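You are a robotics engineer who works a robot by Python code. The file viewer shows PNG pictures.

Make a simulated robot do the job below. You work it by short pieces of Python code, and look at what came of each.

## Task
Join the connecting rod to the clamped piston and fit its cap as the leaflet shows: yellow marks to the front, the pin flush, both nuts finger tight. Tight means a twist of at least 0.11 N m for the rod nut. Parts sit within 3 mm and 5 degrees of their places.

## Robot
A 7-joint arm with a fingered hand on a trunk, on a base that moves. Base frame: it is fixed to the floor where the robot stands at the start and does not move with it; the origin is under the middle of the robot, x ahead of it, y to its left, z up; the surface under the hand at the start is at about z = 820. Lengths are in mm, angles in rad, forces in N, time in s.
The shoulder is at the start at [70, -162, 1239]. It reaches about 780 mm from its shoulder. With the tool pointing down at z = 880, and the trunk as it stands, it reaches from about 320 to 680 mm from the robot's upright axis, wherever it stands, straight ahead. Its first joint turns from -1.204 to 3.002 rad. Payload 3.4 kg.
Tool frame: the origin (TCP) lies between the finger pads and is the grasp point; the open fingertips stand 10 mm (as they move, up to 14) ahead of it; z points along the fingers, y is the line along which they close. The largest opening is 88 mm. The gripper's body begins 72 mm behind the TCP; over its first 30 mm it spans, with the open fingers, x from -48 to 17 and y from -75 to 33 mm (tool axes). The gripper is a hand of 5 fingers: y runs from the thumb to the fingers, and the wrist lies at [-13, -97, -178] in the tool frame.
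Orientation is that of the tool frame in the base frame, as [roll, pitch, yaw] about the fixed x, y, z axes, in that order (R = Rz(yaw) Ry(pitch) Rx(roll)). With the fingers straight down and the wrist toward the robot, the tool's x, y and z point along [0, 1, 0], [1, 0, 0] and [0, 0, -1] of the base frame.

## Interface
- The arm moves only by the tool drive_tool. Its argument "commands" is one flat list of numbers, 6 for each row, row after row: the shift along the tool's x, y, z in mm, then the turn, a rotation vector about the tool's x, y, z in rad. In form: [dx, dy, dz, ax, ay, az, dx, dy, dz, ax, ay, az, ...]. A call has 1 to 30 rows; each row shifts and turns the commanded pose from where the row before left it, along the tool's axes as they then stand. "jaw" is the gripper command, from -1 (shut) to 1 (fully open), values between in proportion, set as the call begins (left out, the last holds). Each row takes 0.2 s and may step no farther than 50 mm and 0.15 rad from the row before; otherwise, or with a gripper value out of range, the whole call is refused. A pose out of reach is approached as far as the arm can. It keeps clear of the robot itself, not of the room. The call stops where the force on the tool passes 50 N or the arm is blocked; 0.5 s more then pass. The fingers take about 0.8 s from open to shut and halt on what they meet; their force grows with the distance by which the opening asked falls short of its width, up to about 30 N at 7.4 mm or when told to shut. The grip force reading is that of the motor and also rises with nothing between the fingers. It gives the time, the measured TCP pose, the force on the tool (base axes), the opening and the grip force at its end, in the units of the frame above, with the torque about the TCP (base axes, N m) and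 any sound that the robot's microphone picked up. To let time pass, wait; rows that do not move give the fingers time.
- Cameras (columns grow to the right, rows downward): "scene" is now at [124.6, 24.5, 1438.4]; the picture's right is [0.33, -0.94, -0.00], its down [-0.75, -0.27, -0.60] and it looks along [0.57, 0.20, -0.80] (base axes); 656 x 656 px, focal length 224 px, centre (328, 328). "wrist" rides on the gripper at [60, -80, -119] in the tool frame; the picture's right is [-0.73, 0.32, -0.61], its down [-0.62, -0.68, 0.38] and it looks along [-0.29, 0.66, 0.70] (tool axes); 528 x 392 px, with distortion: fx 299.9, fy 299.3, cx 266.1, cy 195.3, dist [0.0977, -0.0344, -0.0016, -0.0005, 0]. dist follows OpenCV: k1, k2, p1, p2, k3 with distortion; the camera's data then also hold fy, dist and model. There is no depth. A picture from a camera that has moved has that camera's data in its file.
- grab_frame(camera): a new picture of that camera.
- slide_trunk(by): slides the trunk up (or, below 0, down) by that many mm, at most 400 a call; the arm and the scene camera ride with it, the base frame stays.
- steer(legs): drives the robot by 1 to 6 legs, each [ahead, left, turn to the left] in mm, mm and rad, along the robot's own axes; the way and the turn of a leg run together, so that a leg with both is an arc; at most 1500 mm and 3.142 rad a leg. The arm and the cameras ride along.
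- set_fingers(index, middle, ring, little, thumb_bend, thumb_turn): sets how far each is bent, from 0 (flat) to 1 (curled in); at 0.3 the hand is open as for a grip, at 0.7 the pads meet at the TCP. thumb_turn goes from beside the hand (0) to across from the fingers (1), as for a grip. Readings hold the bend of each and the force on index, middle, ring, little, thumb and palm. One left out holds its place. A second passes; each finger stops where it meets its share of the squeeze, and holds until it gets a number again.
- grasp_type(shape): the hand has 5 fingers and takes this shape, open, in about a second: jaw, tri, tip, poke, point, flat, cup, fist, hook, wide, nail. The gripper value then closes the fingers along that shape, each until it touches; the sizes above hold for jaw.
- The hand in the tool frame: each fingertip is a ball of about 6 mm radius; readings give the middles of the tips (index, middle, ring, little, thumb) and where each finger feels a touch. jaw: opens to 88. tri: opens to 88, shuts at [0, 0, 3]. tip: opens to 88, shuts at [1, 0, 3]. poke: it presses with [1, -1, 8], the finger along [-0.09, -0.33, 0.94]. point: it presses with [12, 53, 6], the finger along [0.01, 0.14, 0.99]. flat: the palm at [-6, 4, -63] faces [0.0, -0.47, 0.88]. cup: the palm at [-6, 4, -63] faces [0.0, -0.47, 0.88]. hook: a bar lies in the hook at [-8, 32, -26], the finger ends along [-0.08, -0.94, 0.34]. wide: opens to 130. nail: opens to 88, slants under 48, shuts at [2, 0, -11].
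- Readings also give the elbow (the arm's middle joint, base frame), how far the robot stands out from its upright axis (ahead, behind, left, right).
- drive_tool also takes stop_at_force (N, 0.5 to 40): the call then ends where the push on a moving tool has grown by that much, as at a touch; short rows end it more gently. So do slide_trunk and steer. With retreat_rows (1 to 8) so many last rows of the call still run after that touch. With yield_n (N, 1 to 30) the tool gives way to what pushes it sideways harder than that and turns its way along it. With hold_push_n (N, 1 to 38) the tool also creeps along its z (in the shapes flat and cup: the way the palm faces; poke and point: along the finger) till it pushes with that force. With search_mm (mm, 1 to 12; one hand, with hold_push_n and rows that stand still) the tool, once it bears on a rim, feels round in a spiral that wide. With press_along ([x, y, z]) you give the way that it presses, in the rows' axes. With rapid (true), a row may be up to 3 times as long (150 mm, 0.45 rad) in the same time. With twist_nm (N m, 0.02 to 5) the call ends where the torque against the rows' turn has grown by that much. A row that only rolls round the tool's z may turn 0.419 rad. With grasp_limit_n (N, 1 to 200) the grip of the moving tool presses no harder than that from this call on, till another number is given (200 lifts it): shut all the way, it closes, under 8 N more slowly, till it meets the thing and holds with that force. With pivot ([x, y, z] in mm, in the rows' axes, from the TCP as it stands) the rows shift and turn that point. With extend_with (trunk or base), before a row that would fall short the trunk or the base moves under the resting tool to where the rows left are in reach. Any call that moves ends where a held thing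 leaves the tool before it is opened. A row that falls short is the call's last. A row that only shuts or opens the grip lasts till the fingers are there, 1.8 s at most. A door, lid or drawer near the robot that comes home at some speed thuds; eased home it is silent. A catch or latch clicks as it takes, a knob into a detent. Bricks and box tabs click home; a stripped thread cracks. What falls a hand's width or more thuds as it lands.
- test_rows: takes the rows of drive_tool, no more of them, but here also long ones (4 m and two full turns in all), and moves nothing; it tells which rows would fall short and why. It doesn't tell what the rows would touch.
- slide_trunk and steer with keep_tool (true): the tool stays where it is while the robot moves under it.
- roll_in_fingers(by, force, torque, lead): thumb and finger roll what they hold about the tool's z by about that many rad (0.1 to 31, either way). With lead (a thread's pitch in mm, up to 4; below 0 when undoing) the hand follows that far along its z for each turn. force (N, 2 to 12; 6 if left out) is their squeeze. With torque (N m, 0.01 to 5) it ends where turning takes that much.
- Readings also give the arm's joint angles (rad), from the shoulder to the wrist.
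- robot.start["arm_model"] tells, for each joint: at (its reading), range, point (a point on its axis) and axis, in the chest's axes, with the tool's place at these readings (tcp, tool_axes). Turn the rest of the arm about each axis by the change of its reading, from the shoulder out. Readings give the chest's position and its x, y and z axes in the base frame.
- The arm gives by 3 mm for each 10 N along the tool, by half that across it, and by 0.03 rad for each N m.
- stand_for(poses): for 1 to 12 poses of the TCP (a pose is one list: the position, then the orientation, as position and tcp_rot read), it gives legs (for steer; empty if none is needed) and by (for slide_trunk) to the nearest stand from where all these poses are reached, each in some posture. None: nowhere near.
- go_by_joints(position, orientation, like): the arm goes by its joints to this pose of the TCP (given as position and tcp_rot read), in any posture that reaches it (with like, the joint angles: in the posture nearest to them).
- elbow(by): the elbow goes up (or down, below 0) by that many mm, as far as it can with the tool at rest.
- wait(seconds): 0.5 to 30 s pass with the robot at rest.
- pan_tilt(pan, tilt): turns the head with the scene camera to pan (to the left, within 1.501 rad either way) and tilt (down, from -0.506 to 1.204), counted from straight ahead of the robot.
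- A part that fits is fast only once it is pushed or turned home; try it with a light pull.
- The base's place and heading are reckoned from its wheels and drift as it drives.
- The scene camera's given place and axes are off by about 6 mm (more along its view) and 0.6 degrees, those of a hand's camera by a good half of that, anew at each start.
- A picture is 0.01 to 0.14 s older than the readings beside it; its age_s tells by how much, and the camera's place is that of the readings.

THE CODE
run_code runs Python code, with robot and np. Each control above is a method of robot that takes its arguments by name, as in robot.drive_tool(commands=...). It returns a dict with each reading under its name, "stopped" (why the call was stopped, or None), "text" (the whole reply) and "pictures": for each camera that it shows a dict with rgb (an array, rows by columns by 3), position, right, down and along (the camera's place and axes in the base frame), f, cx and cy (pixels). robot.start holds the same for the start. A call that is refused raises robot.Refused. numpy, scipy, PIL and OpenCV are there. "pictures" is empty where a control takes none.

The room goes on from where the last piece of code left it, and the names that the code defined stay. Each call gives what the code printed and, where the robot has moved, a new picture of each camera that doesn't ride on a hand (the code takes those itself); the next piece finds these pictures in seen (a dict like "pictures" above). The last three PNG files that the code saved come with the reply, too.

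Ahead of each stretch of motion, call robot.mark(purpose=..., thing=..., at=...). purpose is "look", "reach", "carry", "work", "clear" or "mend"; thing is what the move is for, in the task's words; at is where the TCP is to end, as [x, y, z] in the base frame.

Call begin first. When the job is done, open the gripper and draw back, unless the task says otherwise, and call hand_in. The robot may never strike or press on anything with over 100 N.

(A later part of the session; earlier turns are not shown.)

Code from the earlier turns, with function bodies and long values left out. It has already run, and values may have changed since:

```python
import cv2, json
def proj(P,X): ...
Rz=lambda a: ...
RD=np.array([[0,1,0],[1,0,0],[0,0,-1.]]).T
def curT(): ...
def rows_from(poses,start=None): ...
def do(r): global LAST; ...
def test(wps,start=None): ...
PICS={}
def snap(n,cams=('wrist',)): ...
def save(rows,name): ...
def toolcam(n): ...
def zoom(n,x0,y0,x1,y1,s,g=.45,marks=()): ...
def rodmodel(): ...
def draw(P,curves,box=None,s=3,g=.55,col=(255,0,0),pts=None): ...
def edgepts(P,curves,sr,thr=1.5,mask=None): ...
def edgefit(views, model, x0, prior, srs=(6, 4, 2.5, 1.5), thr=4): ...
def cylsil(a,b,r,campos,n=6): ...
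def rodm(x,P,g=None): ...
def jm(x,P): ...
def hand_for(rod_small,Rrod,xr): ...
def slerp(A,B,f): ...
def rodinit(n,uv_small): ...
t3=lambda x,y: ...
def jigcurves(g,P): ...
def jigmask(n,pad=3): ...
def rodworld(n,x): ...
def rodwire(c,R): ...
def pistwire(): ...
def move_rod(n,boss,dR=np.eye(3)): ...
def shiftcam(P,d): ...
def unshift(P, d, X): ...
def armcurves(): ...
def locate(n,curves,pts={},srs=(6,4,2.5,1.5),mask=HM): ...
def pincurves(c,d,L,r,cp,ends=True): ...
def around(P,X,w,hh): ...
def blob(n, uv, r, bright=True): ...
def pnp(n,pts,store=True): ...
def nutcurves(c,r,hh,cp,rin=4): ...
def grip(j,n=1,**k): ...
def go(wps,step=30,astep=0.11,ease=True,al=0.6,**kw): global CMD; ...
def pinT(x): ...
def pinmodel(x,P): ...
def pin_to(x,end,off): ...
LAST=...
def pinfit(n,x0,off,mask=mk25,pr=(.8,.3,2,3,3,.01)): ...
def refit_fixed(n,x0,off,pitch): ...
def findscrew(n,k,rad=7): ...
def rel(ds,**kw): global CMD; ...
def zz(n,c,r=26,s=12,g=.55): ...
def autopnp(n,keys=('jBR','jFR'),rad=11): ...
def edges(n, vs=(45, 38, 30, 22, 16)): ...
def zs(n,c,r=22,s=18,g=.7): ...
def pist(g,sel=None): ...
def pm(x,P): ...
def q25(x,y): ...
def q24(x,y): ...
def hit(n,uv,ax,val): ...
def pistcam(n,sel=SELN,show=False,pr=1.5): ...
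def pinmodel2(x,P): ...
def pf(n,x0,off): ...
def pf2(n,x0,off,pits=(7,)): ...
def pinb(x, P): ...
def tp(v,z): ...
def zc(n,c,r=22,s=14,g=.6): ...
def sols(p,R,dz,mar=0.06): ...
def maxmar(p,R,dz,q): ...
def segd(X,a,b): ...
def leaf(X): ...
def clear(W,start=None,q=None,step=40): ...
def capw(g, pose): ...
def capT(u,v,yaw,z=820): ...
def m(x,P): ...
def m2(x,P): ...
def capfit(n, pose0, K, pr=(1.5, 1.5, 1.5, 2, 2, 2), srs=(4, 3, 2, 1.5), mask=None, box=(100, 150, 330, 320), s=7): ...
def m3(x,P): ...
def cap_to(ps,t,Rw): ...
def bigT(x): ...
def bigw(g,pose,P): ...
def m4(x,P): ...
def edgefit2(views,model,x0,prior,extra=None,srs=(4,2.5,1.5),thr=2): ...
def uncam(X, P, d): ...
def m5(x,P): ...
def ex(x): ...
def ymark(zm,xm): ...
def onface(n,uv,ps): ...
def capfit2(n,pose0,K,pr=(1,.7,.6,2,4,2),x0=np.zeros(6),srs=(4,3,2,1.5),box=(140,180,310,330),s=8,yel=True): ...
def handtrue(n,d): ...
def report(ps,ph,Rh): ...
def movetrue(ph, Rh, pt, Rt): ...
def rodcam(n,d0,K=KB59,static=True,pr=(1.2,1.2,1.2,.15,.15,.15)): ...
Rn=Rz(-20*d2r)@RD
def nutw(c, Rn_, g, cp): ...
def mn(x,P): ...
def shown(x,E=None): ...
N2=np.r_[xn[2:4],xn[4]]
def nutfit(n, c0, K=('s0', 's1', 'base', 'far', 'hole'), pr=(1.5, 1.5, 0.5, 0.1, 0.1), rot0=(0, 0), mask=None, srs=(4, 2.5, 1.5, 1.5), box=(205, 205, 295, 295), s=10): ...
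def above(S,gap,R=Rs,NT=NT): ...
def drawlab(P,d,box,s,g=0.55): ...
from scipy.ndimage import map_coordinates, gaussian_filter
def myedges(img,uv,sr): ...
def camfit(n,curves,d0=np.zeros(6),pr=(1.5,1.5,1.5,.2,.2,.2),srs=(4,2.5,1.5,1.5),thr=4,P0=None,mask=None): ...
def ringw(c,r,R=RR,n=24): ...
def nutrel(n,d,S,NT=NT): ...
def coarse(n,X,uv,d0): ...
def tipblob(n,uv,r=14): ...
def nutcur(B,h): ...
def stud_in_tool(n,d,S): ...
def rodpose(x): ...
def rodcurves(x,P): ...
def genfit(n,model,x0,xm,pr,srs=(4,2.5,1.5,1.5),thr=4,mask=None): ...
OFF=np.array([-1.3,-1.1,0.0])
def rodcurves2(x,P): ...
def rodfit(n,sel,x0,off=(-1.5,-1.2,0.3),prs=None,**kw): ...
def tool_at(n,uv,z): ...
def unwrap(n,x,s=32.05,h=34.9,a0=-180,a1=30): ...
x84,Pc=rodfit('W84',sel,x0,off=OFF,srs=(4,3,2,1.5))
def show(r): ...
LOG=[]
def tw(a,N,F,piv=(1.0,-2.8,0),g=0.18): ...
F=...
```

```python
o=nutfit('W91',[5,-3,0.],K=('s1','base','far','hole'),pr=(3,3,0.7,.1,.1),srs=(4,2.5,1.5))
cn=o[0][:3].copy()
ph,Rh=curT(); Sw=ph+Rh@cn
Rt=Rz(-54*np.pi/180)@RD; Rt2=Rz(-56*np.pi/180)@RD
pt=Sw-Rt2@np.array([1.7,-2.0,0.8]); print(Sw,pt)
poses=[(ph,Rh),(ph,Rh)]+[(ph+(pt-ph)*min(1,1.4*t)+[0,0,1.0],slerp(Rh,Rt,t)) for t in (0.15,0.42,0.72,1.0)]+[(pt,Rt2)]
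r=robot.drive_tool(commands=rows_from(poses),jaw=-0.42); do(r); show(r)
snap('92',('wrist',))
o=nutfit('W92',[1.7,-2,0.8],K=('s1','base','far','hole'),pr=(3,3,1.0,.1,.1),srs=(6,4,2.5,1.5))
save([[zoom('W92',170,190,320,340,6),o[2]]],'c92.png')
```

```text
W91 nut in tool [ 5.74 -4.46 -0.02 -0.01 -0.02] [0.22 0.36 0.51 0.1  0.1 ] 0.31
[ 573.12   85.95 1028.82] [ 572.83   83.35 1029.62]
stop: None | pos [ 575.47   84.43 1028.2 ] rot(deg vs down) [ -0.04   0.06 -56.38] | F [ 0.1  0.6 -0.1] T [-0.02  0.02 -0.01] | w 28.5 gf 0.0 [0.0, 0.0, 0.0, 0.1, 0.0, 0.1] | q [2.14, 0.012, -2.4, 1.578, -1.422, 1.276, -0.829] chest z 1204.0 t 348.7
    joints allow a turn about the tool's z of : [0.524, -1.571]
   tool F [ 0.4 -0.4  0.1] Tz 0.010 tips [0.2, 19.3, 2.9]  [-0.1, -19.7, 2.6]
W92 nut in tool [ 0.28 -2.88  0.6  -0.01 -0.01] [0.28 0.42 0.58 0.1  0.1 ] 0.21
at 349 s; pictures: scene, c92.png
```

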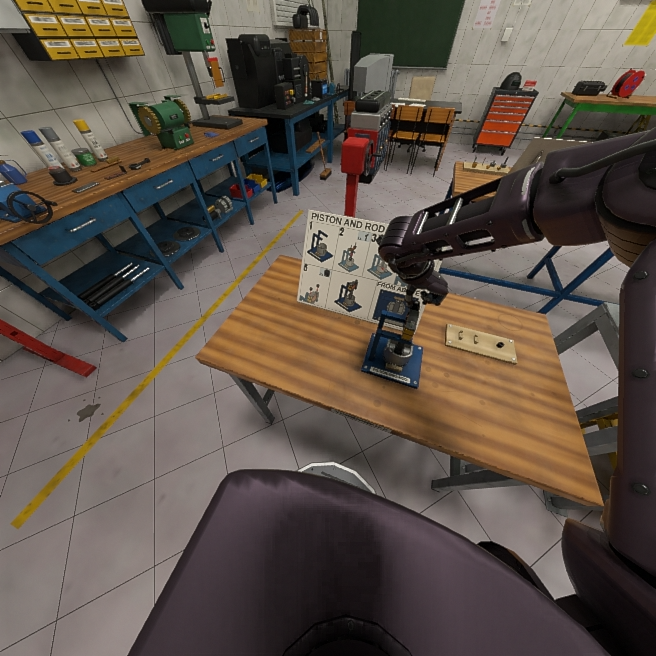

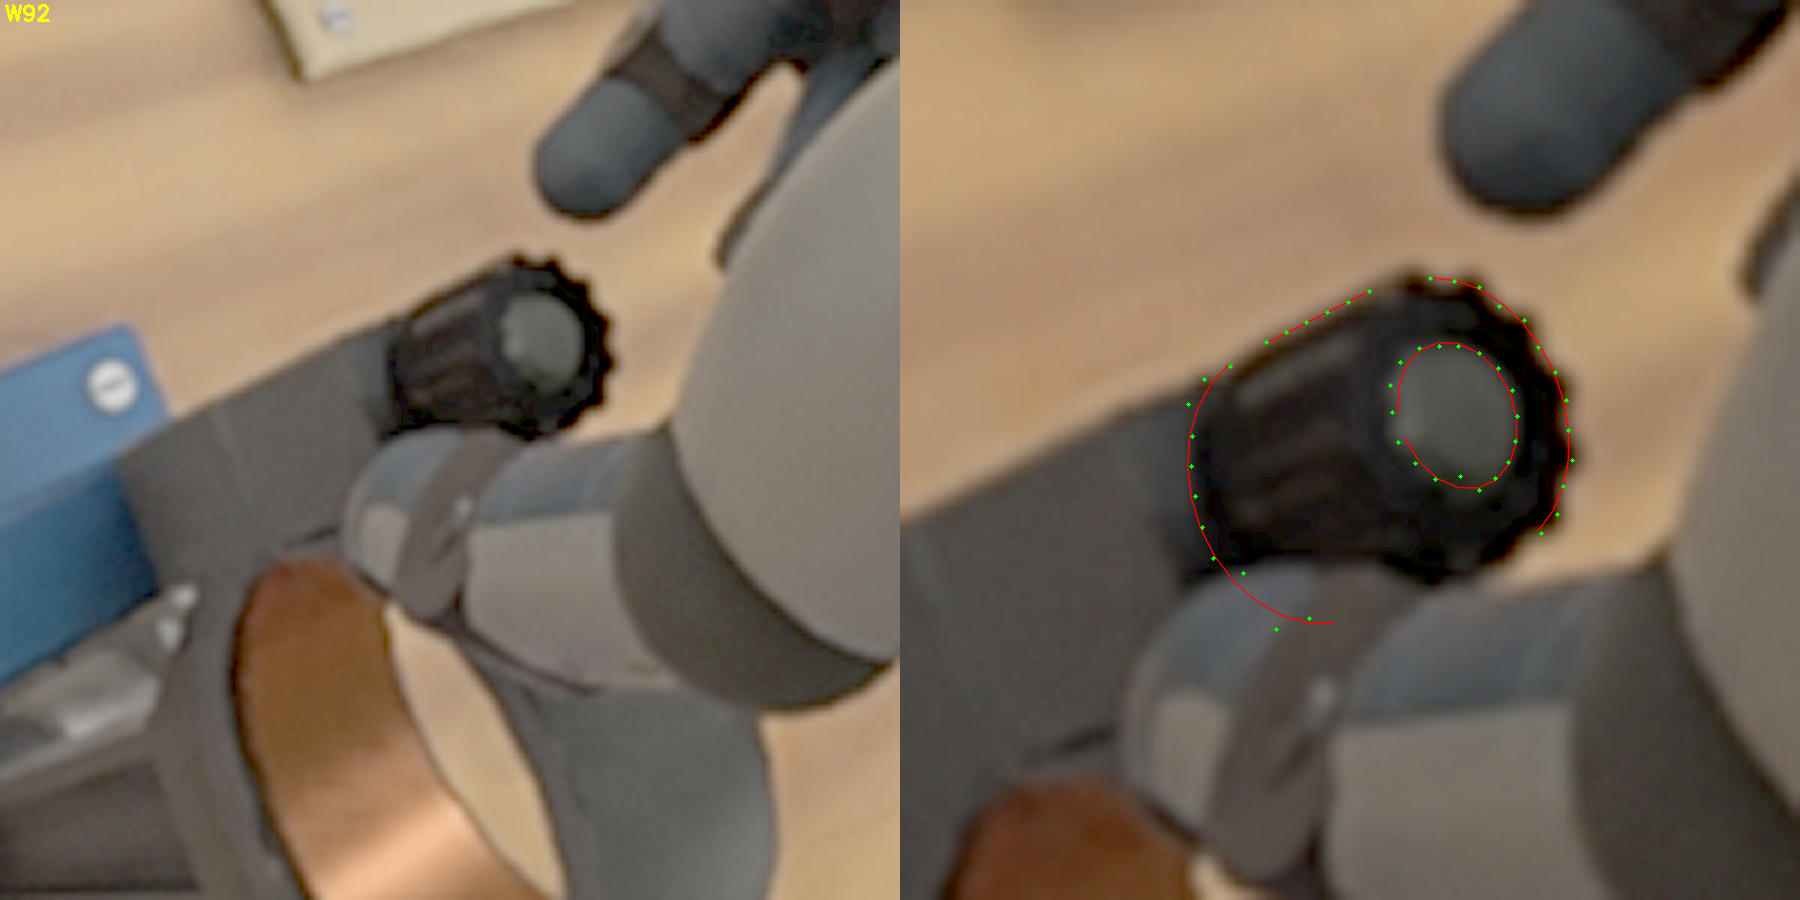

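```python
def phase(n,c,yaw,show=True):
    Pt=toolcam(n); R=Rz(yaw*np.pi/180)@RD
    a=np.radians(np.arange(-180,30,0.125)); im=(PICS[n]['rgb'].astype(float).mean(2)/255)**0.5*255; rows=[]
    top=np.array(c[:3])+[0,0,-4.5]
    for rr in np.arange(9.5,5.5,-0.025):
        uv=proj(Pt,top+(R.T@np.c_[rr*np.cos(a),rr*np.sin(a),0*a].T).T)
        rows.append(map_coordinates(im,[uv[:,1],uv[:,0]],order=1))
    rows=np.array(rows); prof=rows[50:100].mean(0); ad=np.degrees(a)
    m=(ad>yaw-90)&(ad<yaw+30); p=prof[m]-np.polyval(np.polyfit(ad[m],prof[m],2),ad[m])
    ph_=np.degrees(np.angle((-p*np.exp(12j*a[m])).sum()))/12
    o=np.repeat(np.clip(rows,0,255).astype(np.uint8)[...,None],3,2).copy()
    for g in range(-180,30,10):
        X=int((g+180)*8); cv2.line(o,(X,0),(X,14),(255,0,0),1); cv2.putText(o,str(g),(X+2,12),0,0.4,(255,0,0),1)
    cv2.putText(o,n,(5,150),0,0.6,(255,255,0),1); print(n,'phase %.1f'%ph_)
    return o
save([[phase('W79',[3.63,-3.13,12.63],-48.5)],[phase('W80',[1.41,-1.28,2.45],-48.5)],[phase('W85',[0.82,-0.08,1.07],-68.45)],[phase('W87',[0.73,-2.14,1.15],-52.0)],[phase('W92',o[0],-56.4)]],'k.png')
sel={'ob':(10,19),'al':(0,33),'ar':(2,20),'Blb':(0,6),'Lvo':(0,5),'Bt':(0,24),'Lbf':(0,6),'Rbf':(0,6),'Ft0':(0,9),'Ft1':(0,9),'Flb':(0,6)}
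x0=x84.copy(); x0[3]=0.3; x0[5]=0; t,R=rodpose(x0[:6]); x0[9:]=0
d0=coarse('W92',[t+R@[32.05,0,35.8]],[[170+545/6,190+338/6]],[-1,-1,-1,0,0,0]); print(d0); x0[6:9]=d0[:3]
x92,Pc=rodfit('W92',sel,x0,off=OFF,srs=(4,3,2,1.5))
```

```text
W79 phase -2.4
W80 phase -3.2
W85 phase 5.7
W87 phase -1.7
W92 phase -9.1
[-2.76 -2.52  0.38  0.    0.    0.  ]
x [ 0.02 -0.58  0.1  -1.6   0.28 -0.16 -1.71 -0.67 -1.74  0.33 -0.16 -0.04] sd [0.3  1.44 0.41 0.35 0.24 0.33 1.04 1.27 0.8  0.34 0.23 0.29] n 106 med 0.24
{'ob': -0.01, 'al': 0.15, 'ar': 0.19, 'Blb': -0.13, 'Lvo': -1.25, 'Bt': -0.5, 'Lbf': -0.1, 'Rbf': -0.06, 'Ft0': -0.24, 'Ft1': 0.02, 'Flb': 1.22}
rear tip [ 573.2   88.6 1031.1] front tip [ 509.1   88.7 1031.4]
rear tip in tool [ 1.61 -3.9  -5.19]
front tip in tool [-51.69 -39.51  -5.61]
at 349 s; pictures: k.png
```

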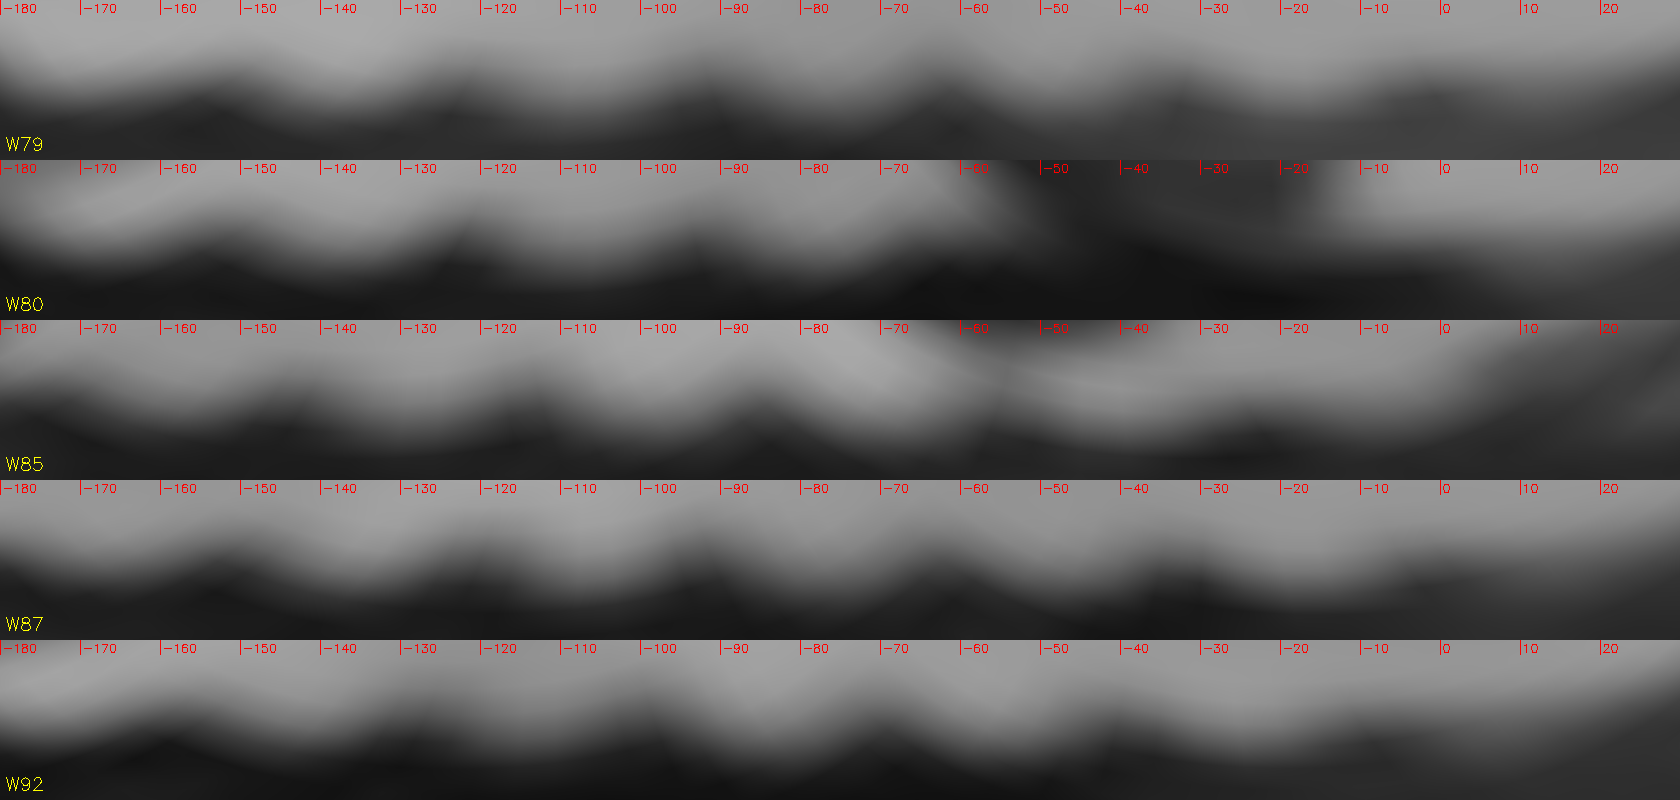

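```python
r=robot.drive_tool(commands=[-1.0,-0.9,-0.8,0,0,0]+[0]*18,jaw=-1,grasp_limit_n=10); do(r); show(r)
if r['touch'][4] and r['touch'][4][1]>-14:
    r=rel([[0,-1.3,0],[0,-1.3,0]],stop_at_force=6); show(r)
snap('93',('wrist',))
o=nutfit('W93',[1.4,-2,0.8],K=('s1','base','far','hole'),pr=(3,3,0.7,.1,.1),srs=(4,2.5,1.5))
save([[zoom('W88',200,200,300,300,9),zoom('W93',200,200,300,300,9)]],'c93.png')
```

```text
stop: None | pos [ 573.51   85.51 1029.2 ] rot(deg vs down) [  0.07   0.   -56.55] | F [0.   0.32 0.7 ] T [-0.02 -0.03 -0.01] | w 14.0 gf 9.6 [5.7, 0.0, 0.1, 0.0, 5.4, 0.1] | q [2.143, 0.012, -2.396, 1.585, -1.421, 1.279, -0.824] chest z 1204.0 t 350.1
    mean force : [-0.08, -0.11, 0.1]
    touch : [[1.1, 6.0, 2.5], None, None, None, [-0.3, -9.6, 2.5]]
    joints allow a turn about the tool's z of : [0.524, -1.571]
   tool F [ 0.2 -0.3 -0.7] Tz 0.010 tips [0.6, 10.6, 2.8]  [-0.5, -14.0, 1.9]
stop: None | pos [ 573.37   83.24 1030.3 ] rot(deg vs down) [  0.13   0.11 -56.55] | F [-0.72  1.3   0.  ] T [0.01 0.03 0.  ] | w 13.6 gf 9.7 [7.8, 0.1, 0.0, 0.0, 8.6, 0.0] | q [2.145, 0.016, -2.398, 1.59, -1.424, 1.278, -0.824] chest z 1204.0 t 351.0
    touch : [[0.4, 5.6, 2.7], None, None, None, [0.4, -9.3, 1.4]]
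    joints allow a turn about the tool's z of : [0.524, -1.571]
   tool F [ 0.1 -1.5  0. ] Tz 0.000 tips [1.3, 9.2, 3.8]  [-0.5, -14.0, 1.9]
W93 nut in tool [ 2.35 -2.6   0.79 -0.01 -0.02] [0.24 0.36 0.51 0.1  0.1 ] 0.37
at 351 s; pictures: scene, c93.png
```

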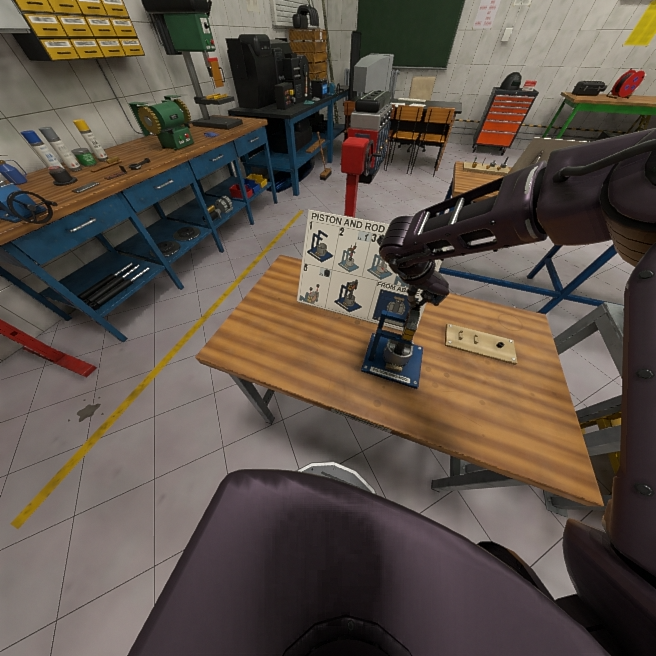

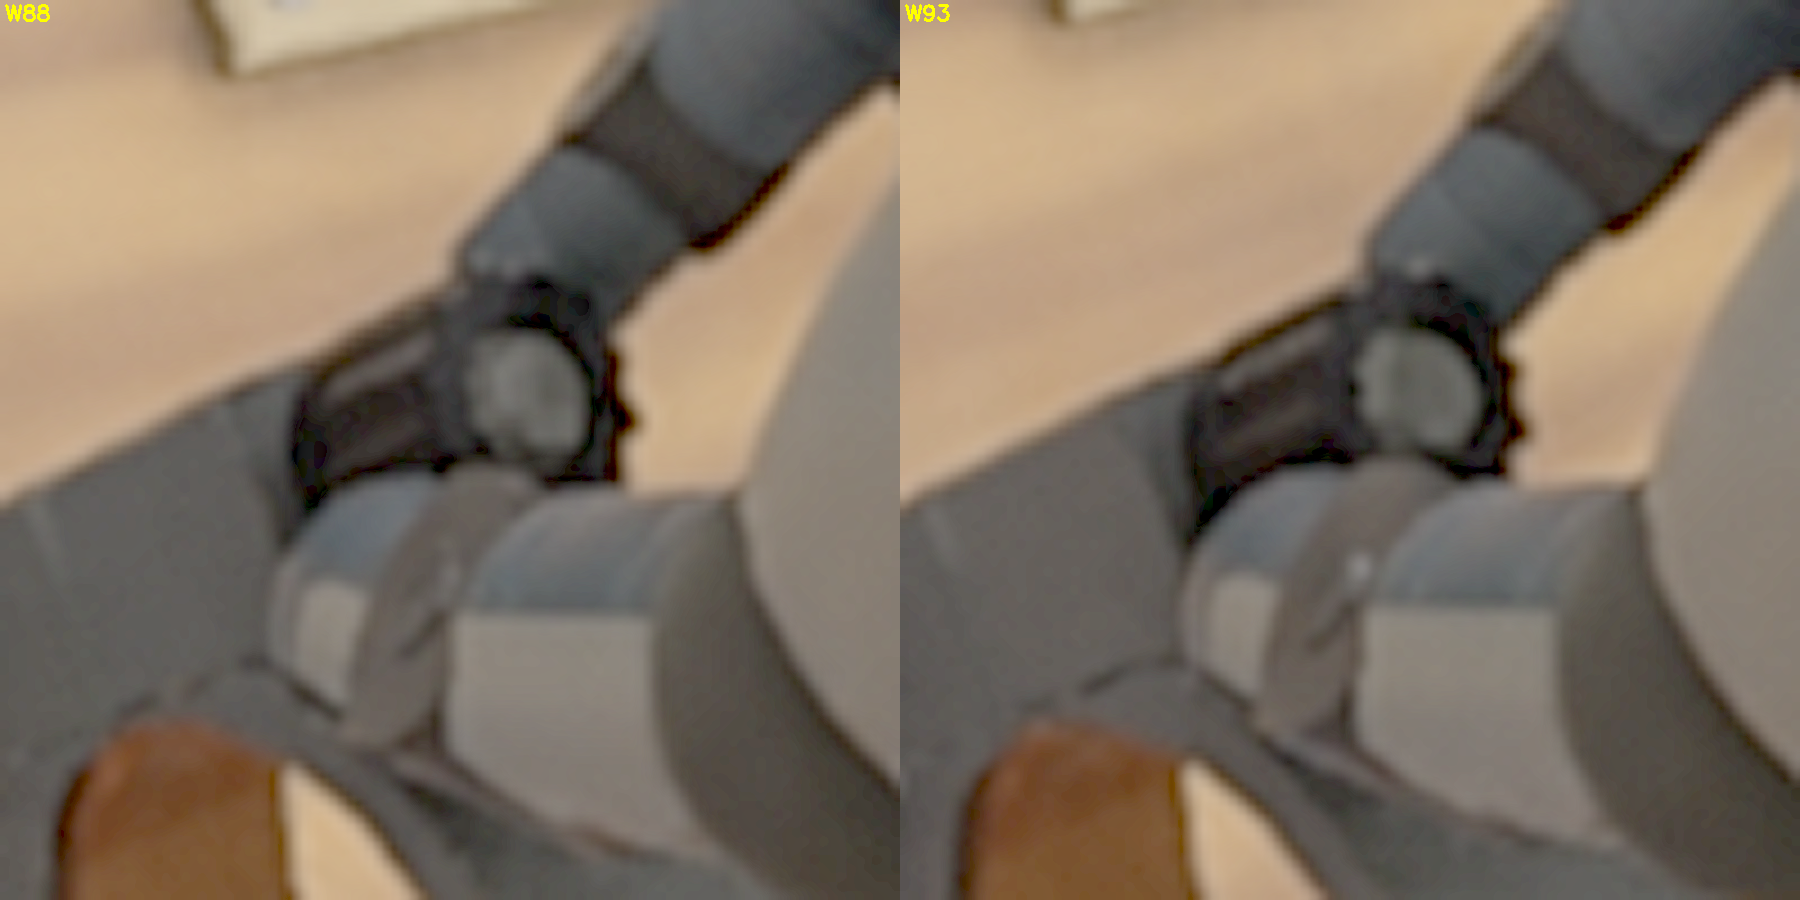

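```python
def tw2(a,N=200,s=(0,0),piv=(1.0,-2.6,0)):
    r=robot.drive_tool(commands=[s[0]/2,s[1]/2,0,0,0,a/2]*2,pivot=list(piv),grasp_limit_n=N); do(r); F,Tq=show(r); LOG.append((a,N,F,Tq,r)); return F,Tq,r
for i,a in enumerate([0.05,0.05,0.04,0.04,0.04,0.04]):
    F,Tq,r=tw2(a,s=(0.3,0) if i==0 else (0,0))
    ti,tt=r['fingertips'][0],r['fingertips'][4]
    if ti[1]-tt[1]<19.5 or abs(F[0])>4 or Tq[2]<-0.14: break
snap('94',('wrist',))
save([[zoom('W93',200,200,300,300,9),zoom('W94',200,200,300,300,9)]],'c94.png')
```

```text
stop: None | pos [ 573.37   82.92 1030.6 ] rot(deg vs down) [  0.31  -0.06 -59.01] | F [-1.67  0.99  0.3 ] T [-0.02  0.01 -0.03] | w 8.7 gf 30.2 [25.4, 0.0, 0.1, 0.0, 26.7, 0.0] | q [2.14, 0.01, -2.398, 1.571, -1.403, 1.297, -0.798] chest z 1204.0 t 352.0
    touch : [[1.2, 6.5, 2.8], None, None, None, [-1.1, -9.5, 2.1]]
    joints allow a turn about the tool's z of : [0.349, -1.571]
   tool F [-0.9 -1.7 -0.3] Tz 0.030 tips [1.3, 9.2, 3.8]  [-1.2, -13.1, 1.9]
stop: None | pos [ 573.5    82.98 1030.3 ] rot(deg vs down) [  0.31  -0.07 -61.76] | F [-0.33  2.44  1.3 ] T [-0.03 -0.06  0.  ] | w 8.4 gf 30.2 [25.5, 0.0, 0.0, 0.0, 27.3, 0.1] | q [2.131, 0.002, -2.396, 1.545, -1.377, 1.319, -0.78] chest z 1204.1 t 352.9
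    touch : [[0.7, 6.1, 2.8], None, None, None, [-0.9, -8.8, 1.8]]
    joints allow a turn about the tool's z of : [0.349, -1.571]
   tool F [ 0.9 -2.3 -1.3] Tz -0.000 tips [1.3, 9.2, 3.8]  [-1.7, -13.8, 2.1]
stop: None | pos [ 573.21   82.77 1030.2 ] rot(deg vs down) [  0.15   0.02 -64.29] | F [-0.88  0.83 -0.9 ] T [-0.06 -0.05  0.02] | w 8.5 gf 30.7 [28.1, 0.1, 0.0, 0.0, 29.4, 0.1] | q [2.121, -0.009, -2.396, 1.517, -1.353, 1.344, -0.766] chest z 1205.8 t 353.9
    touch : [[0.8, 6.9, 3.4], None, None, None, [-0.7, -9.7, 2.2]]
    joints allow a turn about the tool's z of : [0.349, -1.571]
   tool F [-0.4 -1.1  0.9] Tz -0.020 tips [1.3, 9.2, 3.8]  [-0.7, -11.5, 2.2]
stop: None | pos [ 572.42   82.93 1029.9 ] rot(deg vs down) [ -0.08   0.1  -66.58] | F [ 0.06  0.19 -0.2 ] T [-0.07 -0.04  0.05] | w 8.1 gf 30.0 [27.9, 0.1, 0.0, 0.1, 28.6, 0.0] | q [2.117, -0.014, -2.396, 1.499, -1.332, 1.365, -0.75] chest z 1204.3 t 354.6
    touch : [[0.9, 7.4, 2.8], None, None, None, [-0.8, -9.2, 1.8]]
    joints allow a turn about the tool's z of : [0.349, -1.745]
   tool F [ 0.1 -0.1  0.2] Tz -0.050 tips [1.3, 9.2, 3.8]  [-0.7, -11.5, 2.2]
stop: None | pos [ 572.33   82.96 1029.9 ] rot(deg vs down) [  0.14   0.1  -68.47] | F [-1.05 -0.91 -0.1 ] T [-0.04  0.01  0.08] | w 8.0 gf 30.0 [27.9, 0.1, 0.1, 0.0, 28.9, 0.1] | q [2.11, -0.021, -2.395, 1.48, -1.314, 1.381, -0.738] chest z 1204.3 t 355.2
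    touch : [[0.2, 6.4, 2.7], None, None, None, [-1.0, -8.3, 2.1]]
    joints allow a turn about the tool's z of : [0.175, -1.745]
   tool F [-1.3  0.5  0.1] Tz -0.080 tips [1.3, 9.2, 3.8]  [-0.7, -11.5, 2.2]
stop: None | pos [ 572.33   82.96 1029.9 ] rot(deg vs down) [  0.36  -0.13 -71.05] | F [-1.3  -0.09  0.1 ] T [-0.05 -0.    0.1 ] | w 8.0 gf 29.9 [28.4, 0.0, 0.0, 0.0, 28.9, 0.0] | q [2.105, -0.026, -2.396, 1.461, -1.295, 1.398, -0.709] chest z 1204.3 t 356.1
    touch : [[0.2, 6.7, 3.4], None, None, None, [-0.7, -8.4, 2.4]]
    joints allow a turn about the tool's z of : [0.175, -1.745]
   tool F [-1.3 -0.3 -0.1] Tz -0.100 tips [1.3, 9.2, 3.8]  [-2.4, -12.7, 0.9]
at 356 s; pictures: scene, c94.png
```

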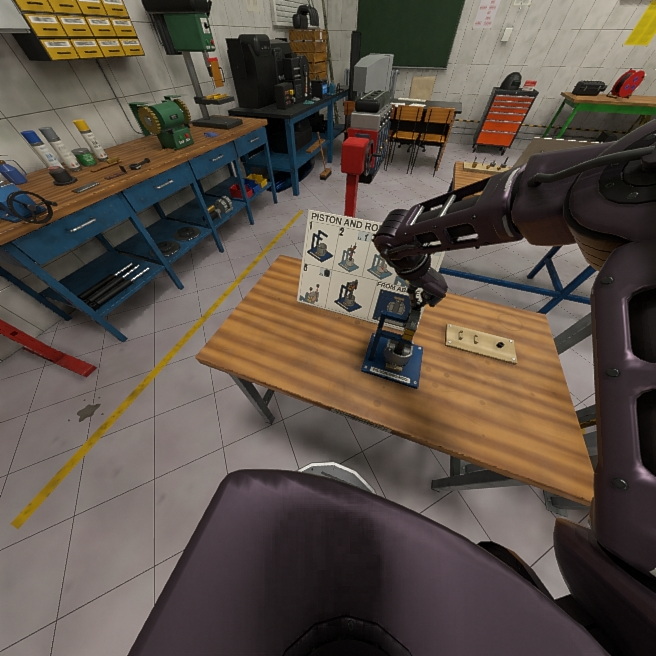

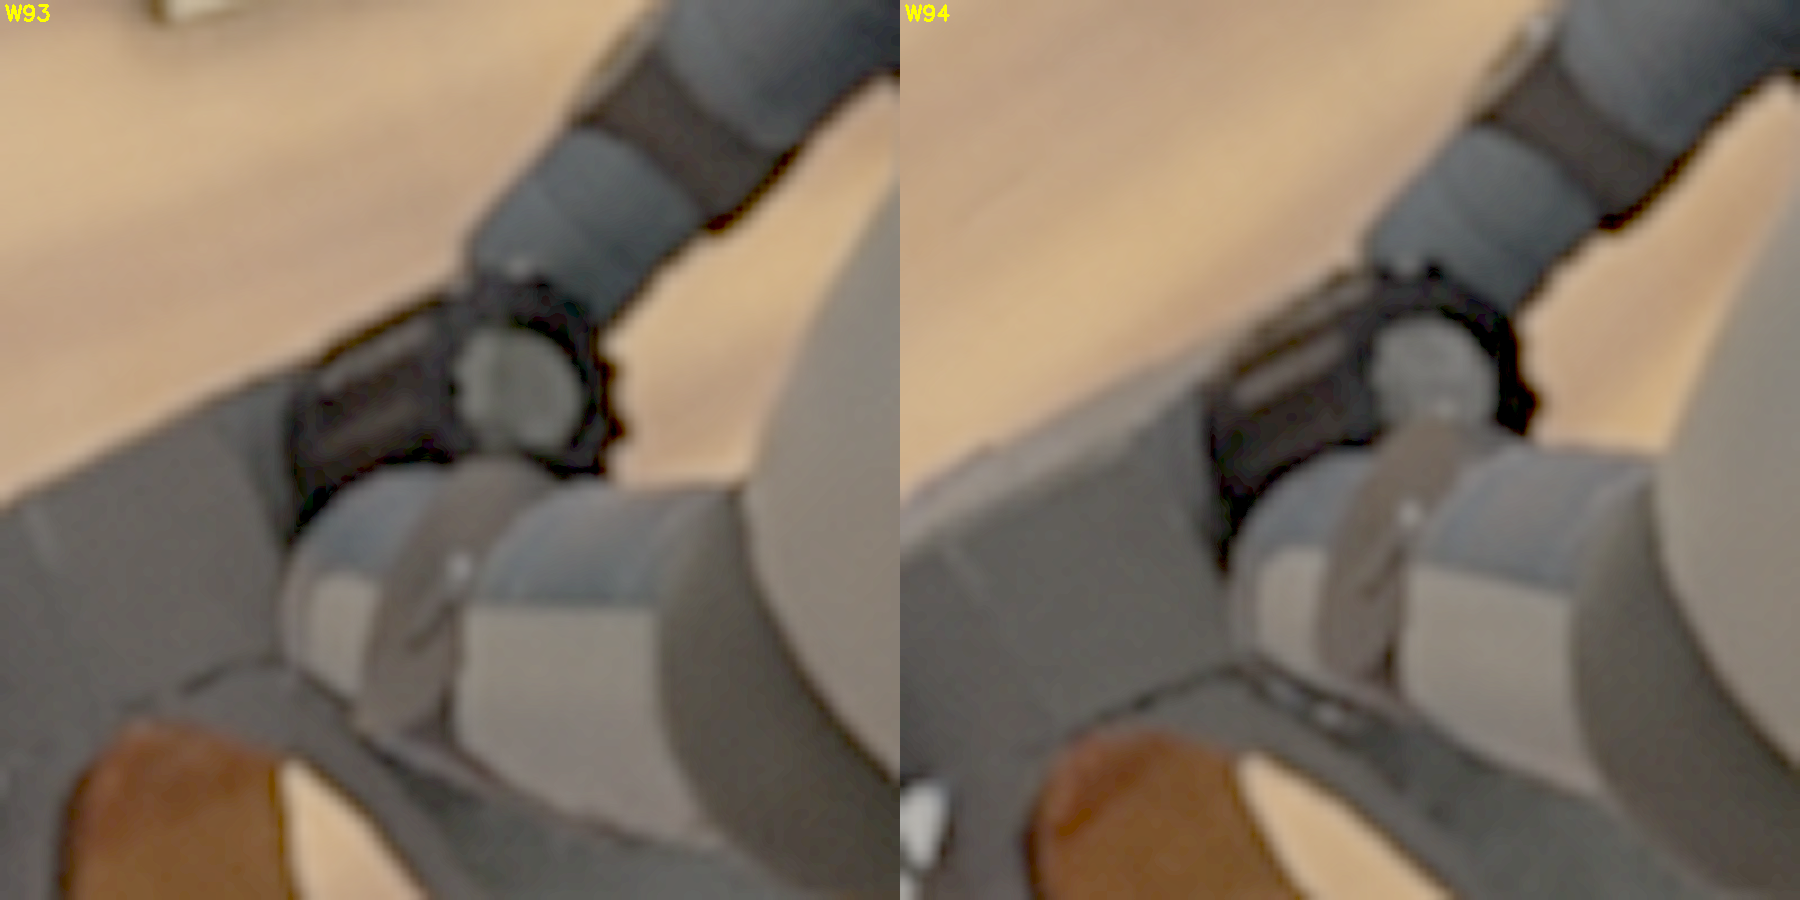

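```python
for i,a in enumerate([0.04,0.035,0.03,0.03]):
    F,Tq,r=tw2(a)
    ti,tt=r['fingertips'][0],r['fingertips'][4]
    if ti[1]-tt[1]<19.0 or abs(F[0])>4.5 or Tq[2]<-0.148: break
snap('95',('wrist',))
save([[zoom('W94',200,200,300,300,9),zoom('W95',200,200,300,300,9)]],'c95.png')
```

```text
stop: None | pos [ 572.33   82.96 1029.9 ] rot(deg vs down) [  0.21  -0.03 -73.28] | F [-1.77 -0.56 -0.5 ] T [-0.02 -0.    0.13] | w 8.0 gf 30.1 [28.6, 0.1, 0.0, 0.0, 29.2, 0.1] | q [2.094, -0.035, -2.395, 1.433, -1.274, 1.419, -0.698] chest z 1204.3 t 357.0
    touch : [[-0.4, 6.7, 2.7], None, None, None, [-0.2, -8.6, 2.4]]
    joints allow a turn about the tool's z of : [0.175, -1.745]
   tool F [-1.9  0.   0.5] Tz -0.130 tips [1.3, 9.2, 3.8]  [-1.3, -12.3, 1.6]
stop: None | pos [ 572.23   82.99 1030.  ] rot(deg vs down) [  0.22  -0.12 -75.23] | F [-2.82 -0.84 -0.3 ] T [-0.02  0.01  0.13] | w 8.0 gf 29.7 [28.4, 0.0, 0.0, 0.1, 29.6, 0.1] | q [2.098, -0.054, -2.417, 1.412, -1.237, 1.419, -0.689] chest z 1204.5 t 357.6
    touch : [[0.3, 7.5, 3.3], None, None, None, [-0.3, -9.0, 2.0]]
    joints allow a turn about the tool's z of : [0.175, -1.745]
   tool F [-2.9  0.1  0.3] Tz -0.130 tips [1.3, 9.2, 3.8]  [-1.3, -12.3, 1.6]
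stop: None | pos [ 571.88   82.9  1030.  ] rot(deg vs down) [  0.13  -0.13 -76.72] | F [-2.25 -1.03  0.2 ] T [-0.02 -0.03  0.11] | w 8.1 gf 30.5 [28.4, 0.0, 0.0, 0.0, 29.8, 0.0] | q [2.105, -0.07, -2.438, 1.396, -1.203, 1.415, -0.688] chest z 1204.4 t 358.2
    touch : [[0.4, 6.7, 3.1], None, None, None, [0.4, -8.7, 2.8]]
    joints allow a turn about the tool's z of : [0.175, -1.92]
   tool F [-2.4  0.5 -0.2] Tz -0.110 tips [1.3, 9.2, 3.8]  [0.2, -11.3, 2.2]
stop: None | pos [ 571.82   82.39 1028.8 ] rot(deg vs down) [  0.22  -0.13 -78.61] | F [-2.02 -0.05 -0.3 ] T [ 0.02 -0.02  0.15] | w 8.1 gf 30.0 [28.6, 0.0, 0.0, 0.0, 29.7, 0.1] | q [2.11, -0.089, -2.468, 1.381, -1.161, 1.407, -0.679] chest z 1203.9 t 358.9
    touch : [[0.4, 7.4, 2.7], None, None, None, [1.0, -8.9, 1.9]]
    joints allow a turn about the tool's z of : [0.0, -1.92]
   tool F [-2.  -0.3  0.3] Tz -0.150 tips [1.3, 9.2, 3.8]  [0.2, -11.3, 2.2]
at 359 s; pictures: scene, c95.png
```

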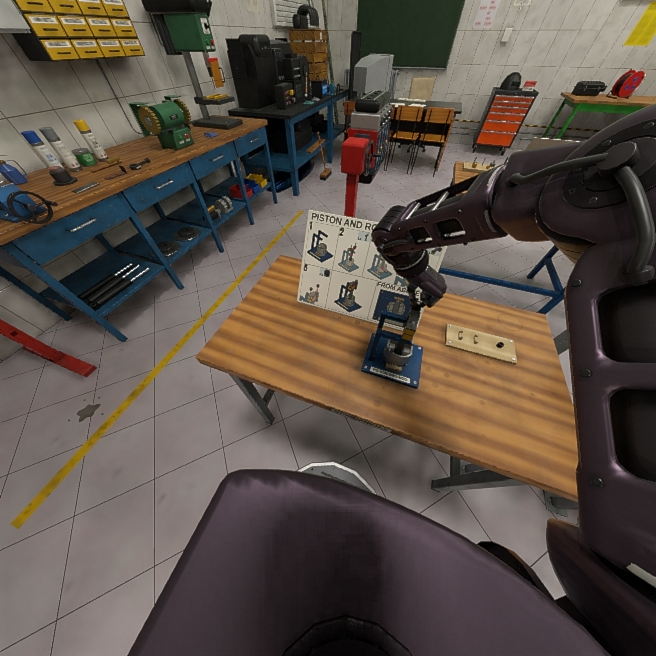

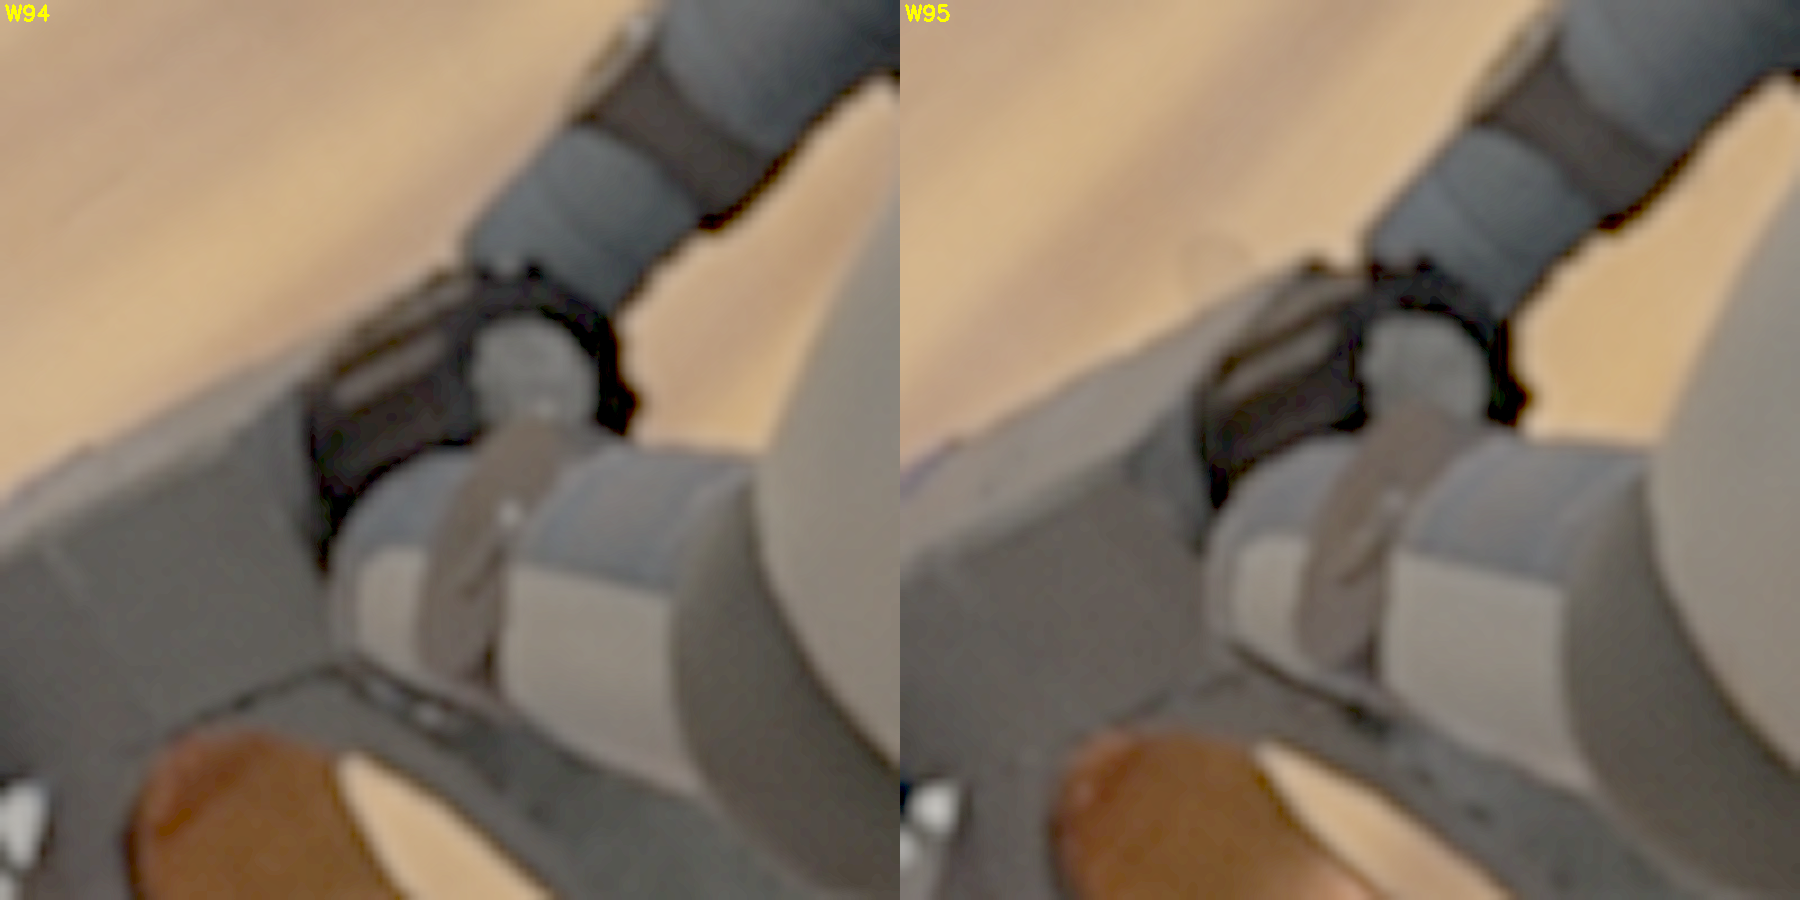

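```python
print(robot.test_rows(commands=[0,0,0,0,0,0.03]*4)['text'][:300])
for i,a in enumerate([0.03,0.03,0.03]):
    F,Tq,r=tw2(a,s=(0.15,0))
    ti,tt=r['fingertips'][0],r['fingertips'][4]
    if r['stopped'] or ti[1]-tt[1]<19.0 or abs(F[0])>4.5 or Tq[2]<-0.158: break
snap('96',('wrist',))
save([[zoom('W95',200,200,300,300,9),zoom('W96',200,200,300,300,9)]],'c96.png')
```

```text
every row is in reach
fingertips at the last pose, as now bent (base frame): [[520.0, 254.0, 1026.0], [508.0, 261.0, 1078.0], [494.0, 258.0, 1084.0], [485.0, 255.0, 1089.0], [511.0, 273.0, 1027.0]]
stop: None | pos [ 571.98   83.82 1031.  ] rot(deg vs down) [  0.07  -0.11 -80.33] | F [-3.2  -1.34  0.3 ] T [-0.03  0.01  0.12] | w 8.1 gf 30.0 [28.3, 0.1, 0.0, 0.1, 29.3, 0.0] | q [2.112, -0.11, -2.492, 1.356, -1.119, 1.405, -0.681] chest z 1205.3 t 359.6
    touch : [[0.0, 6.7, 3.1], None, None, None, [0.3, -9.6, 1.9]]
    joints allow a turn about the tool's z of : [0.0, -1.92]
   tool F [-3.4  0.8 -0.3] Tz -0.120 tips [1.3, 9.2, 3.8]  [0.2, -11.3, 2.2]
stop: None | pos [ 571.98   83.82 1031.1 ] rot(deg vs down) [  0.02   0.03 -81.82] | F [-3.23 -0.8   0.1 ] T [-0.04 -0.01  0.15] | w 8.1 gf 30.4 [28.5, 0.1, 0.0, 0.0, 29.1, 0.1] | q [2.105, -0.113, -2.492, 1.337, -1.107, 1.422, -0.674] chest z 1205.2 t 360.2
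    touch : [[-0.8, 7.0, 2.6], None, None, None, [0.8, -9.1, 1.8]]
    joints allow a turn about the tool's z of : [0.0, -1.92]
   tool F [-3.3  0.3 -0.1] Tz -0.150 tips [1.3, 9.2, 3.8]  [0.2, -11.3, 2.2]
stop: None | pos [ 572.11   83.88 1031.1 ] rot(deg vs down) [  0.07  -0.2  -83.54] | F [-2.63 -0.9   0.4 ] T [-0.06 -0.04  0.15] | w 8.1 gf 30.0 [28.4, 0.0, 0.0, 0.0, 29.3, 0.0] | q [2.11, -0.129, -2.513, 1.321, -1.072, 1.421, -0.668] chest z 1204.8 t 360.7
    touch : [[-0.2, 7.0, 3.6], None, None, None, [1.0, -9.4, 2.0]]
    joints allow a turn about the tool's z of : [0.0, -1.92]
   tool F [-2.7  0.6 -0.4] Tz -0.150 tips [1.3, 9.2, 3.8]  [0.2, -11.3, 2.2]
at 361 s; pictures: scene, c96.png
```

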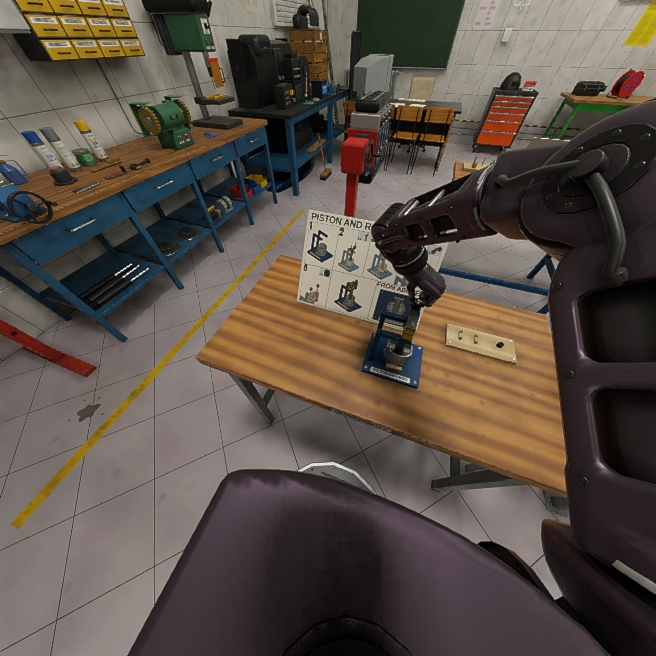

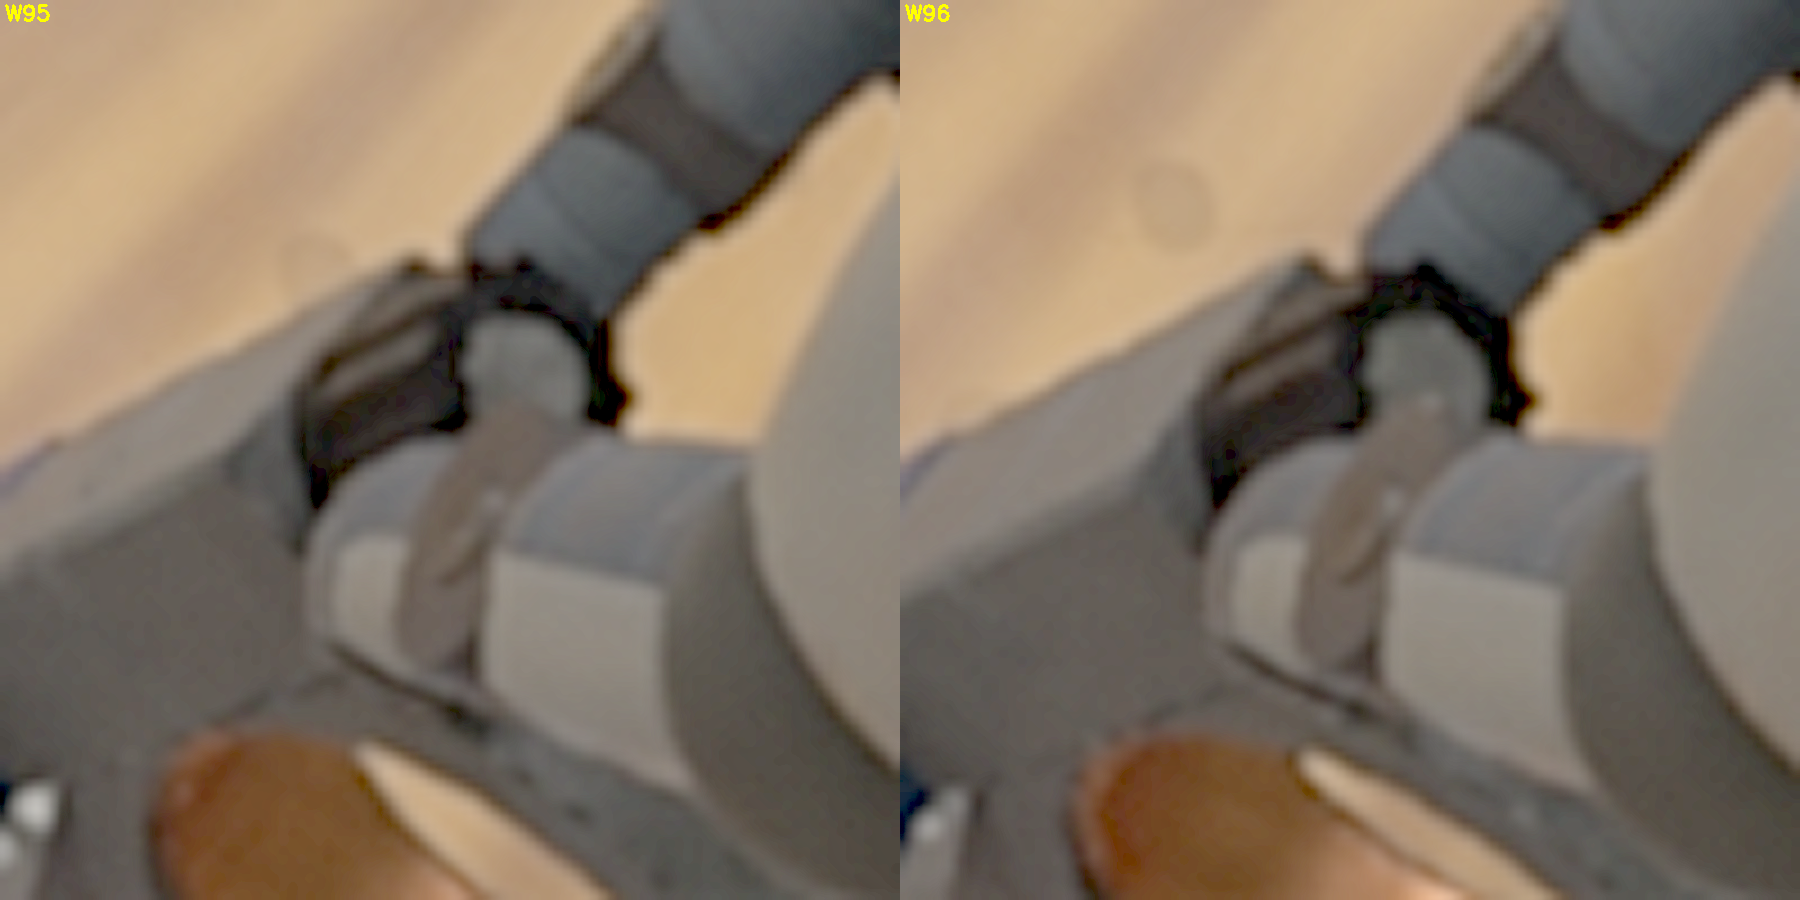

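```python
ph,Rh=curT()
pg=N2+[0,0,11.7]-Rn@np.array([0.9,-0.8,0]); print(pg)
W=[(ph+[0,0,22],slerp(Rh,Rn,0.08)),(np.array([590,20,1058.]),slerp(Rh,Rn,0.4)),(np.array([650,-130,975.]),slerp(Rh,Rn,0.85)),(pg+[-4,8,55],Rn),(pg+[0,0,14],Rn)]
clear(W,step=30); test(W)
```

```text
[ 688.4  -209.41  844.  ]
[ 574.   78. 1054.] 2.4 forearm 218 wrist 137 hand 15 leaflet 159 elbow [ 370.   14. 1363.]
[ 581.   51. 1056.] 0.0 forearm 210 wrist 136 hand 19 leaflet 167 elbow [ 368.  -15. 1372.]
[ 589.   24. 1058.] 0.0 forearm 206 wrist 141 hand 29 leaflet 182 elbow [ 365.  -48. 1377.]
[ 598.    0. 1047.] 0.0 forearm 195 wrist 140 hand 49 leaflet 172 elbow [ 367.  -76. 1368.]
[ 607.  -23. 1034.] 0.0 forearm 187 wrist 142 hand 70 leaflet 179 elbow [ 369. -101. 1356.]
[ 617.  -46. 1021.] 0.2 forearm 185 wrist 150 hand 87 leaflet 182 elbow [ 369. -125. 1343.]
[ 626.  -70. 1008.] 0.0 forearm 187 wrist 164 hand 105 leaflet 176 elbow [ 367. -147. 1329.]
[635. -93. 996.] 0.1 forearm 194 wrist 181 hand 113 leaflet 999 elbow [ 364. -166. 1315.]
[ 644. -116.  983.] 0.1 forearm 207 wrist 200 hand 126 leaflet 999 elbow [ 361. -183. 1300.]
[ 653. -137.  967.] 0.1 forearm 219 wrist 216 hand 138 leaflet 999 elbow [ 360. -193. 1286.]
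[ 662. -156.  948.] 0.1 forearm 230 wrist 229 hand 151 leaflet 999 elbow [ 362. -198. 1268.]
[ 671. -174.  928.] 0.2 forearm 243 wrist 243 hand 168 leaflet 999 elbow [ 364. -200. 1250.]
[ 680. -192.  909.] 0.0 forearm 260 wrist 260 hand 183 leaflet 999 elbow [ 367. -199. 1230.]
[ 686. -204.  885.] 0.1 forearm 270 wrist 270 hand 191 leaflet 999 elbow [ 371. -195. 1207.]
[ 688. -209.  858.] 0.1 forearm 269 wrist 269 hand 194 leaflet 999 elbow [ 375. -187. 1182.]
every row is in reach
fingertips at the last pose, as now bent (base frame): [[727.0, 21.0, 853.0], [716.0, 14.0, 905.0], [713.0, 0.0, 911.0], [712.0, -10.0, 916.0], [706.0, 21.0, 854.0]]
at 361 s; pictures: scene
```

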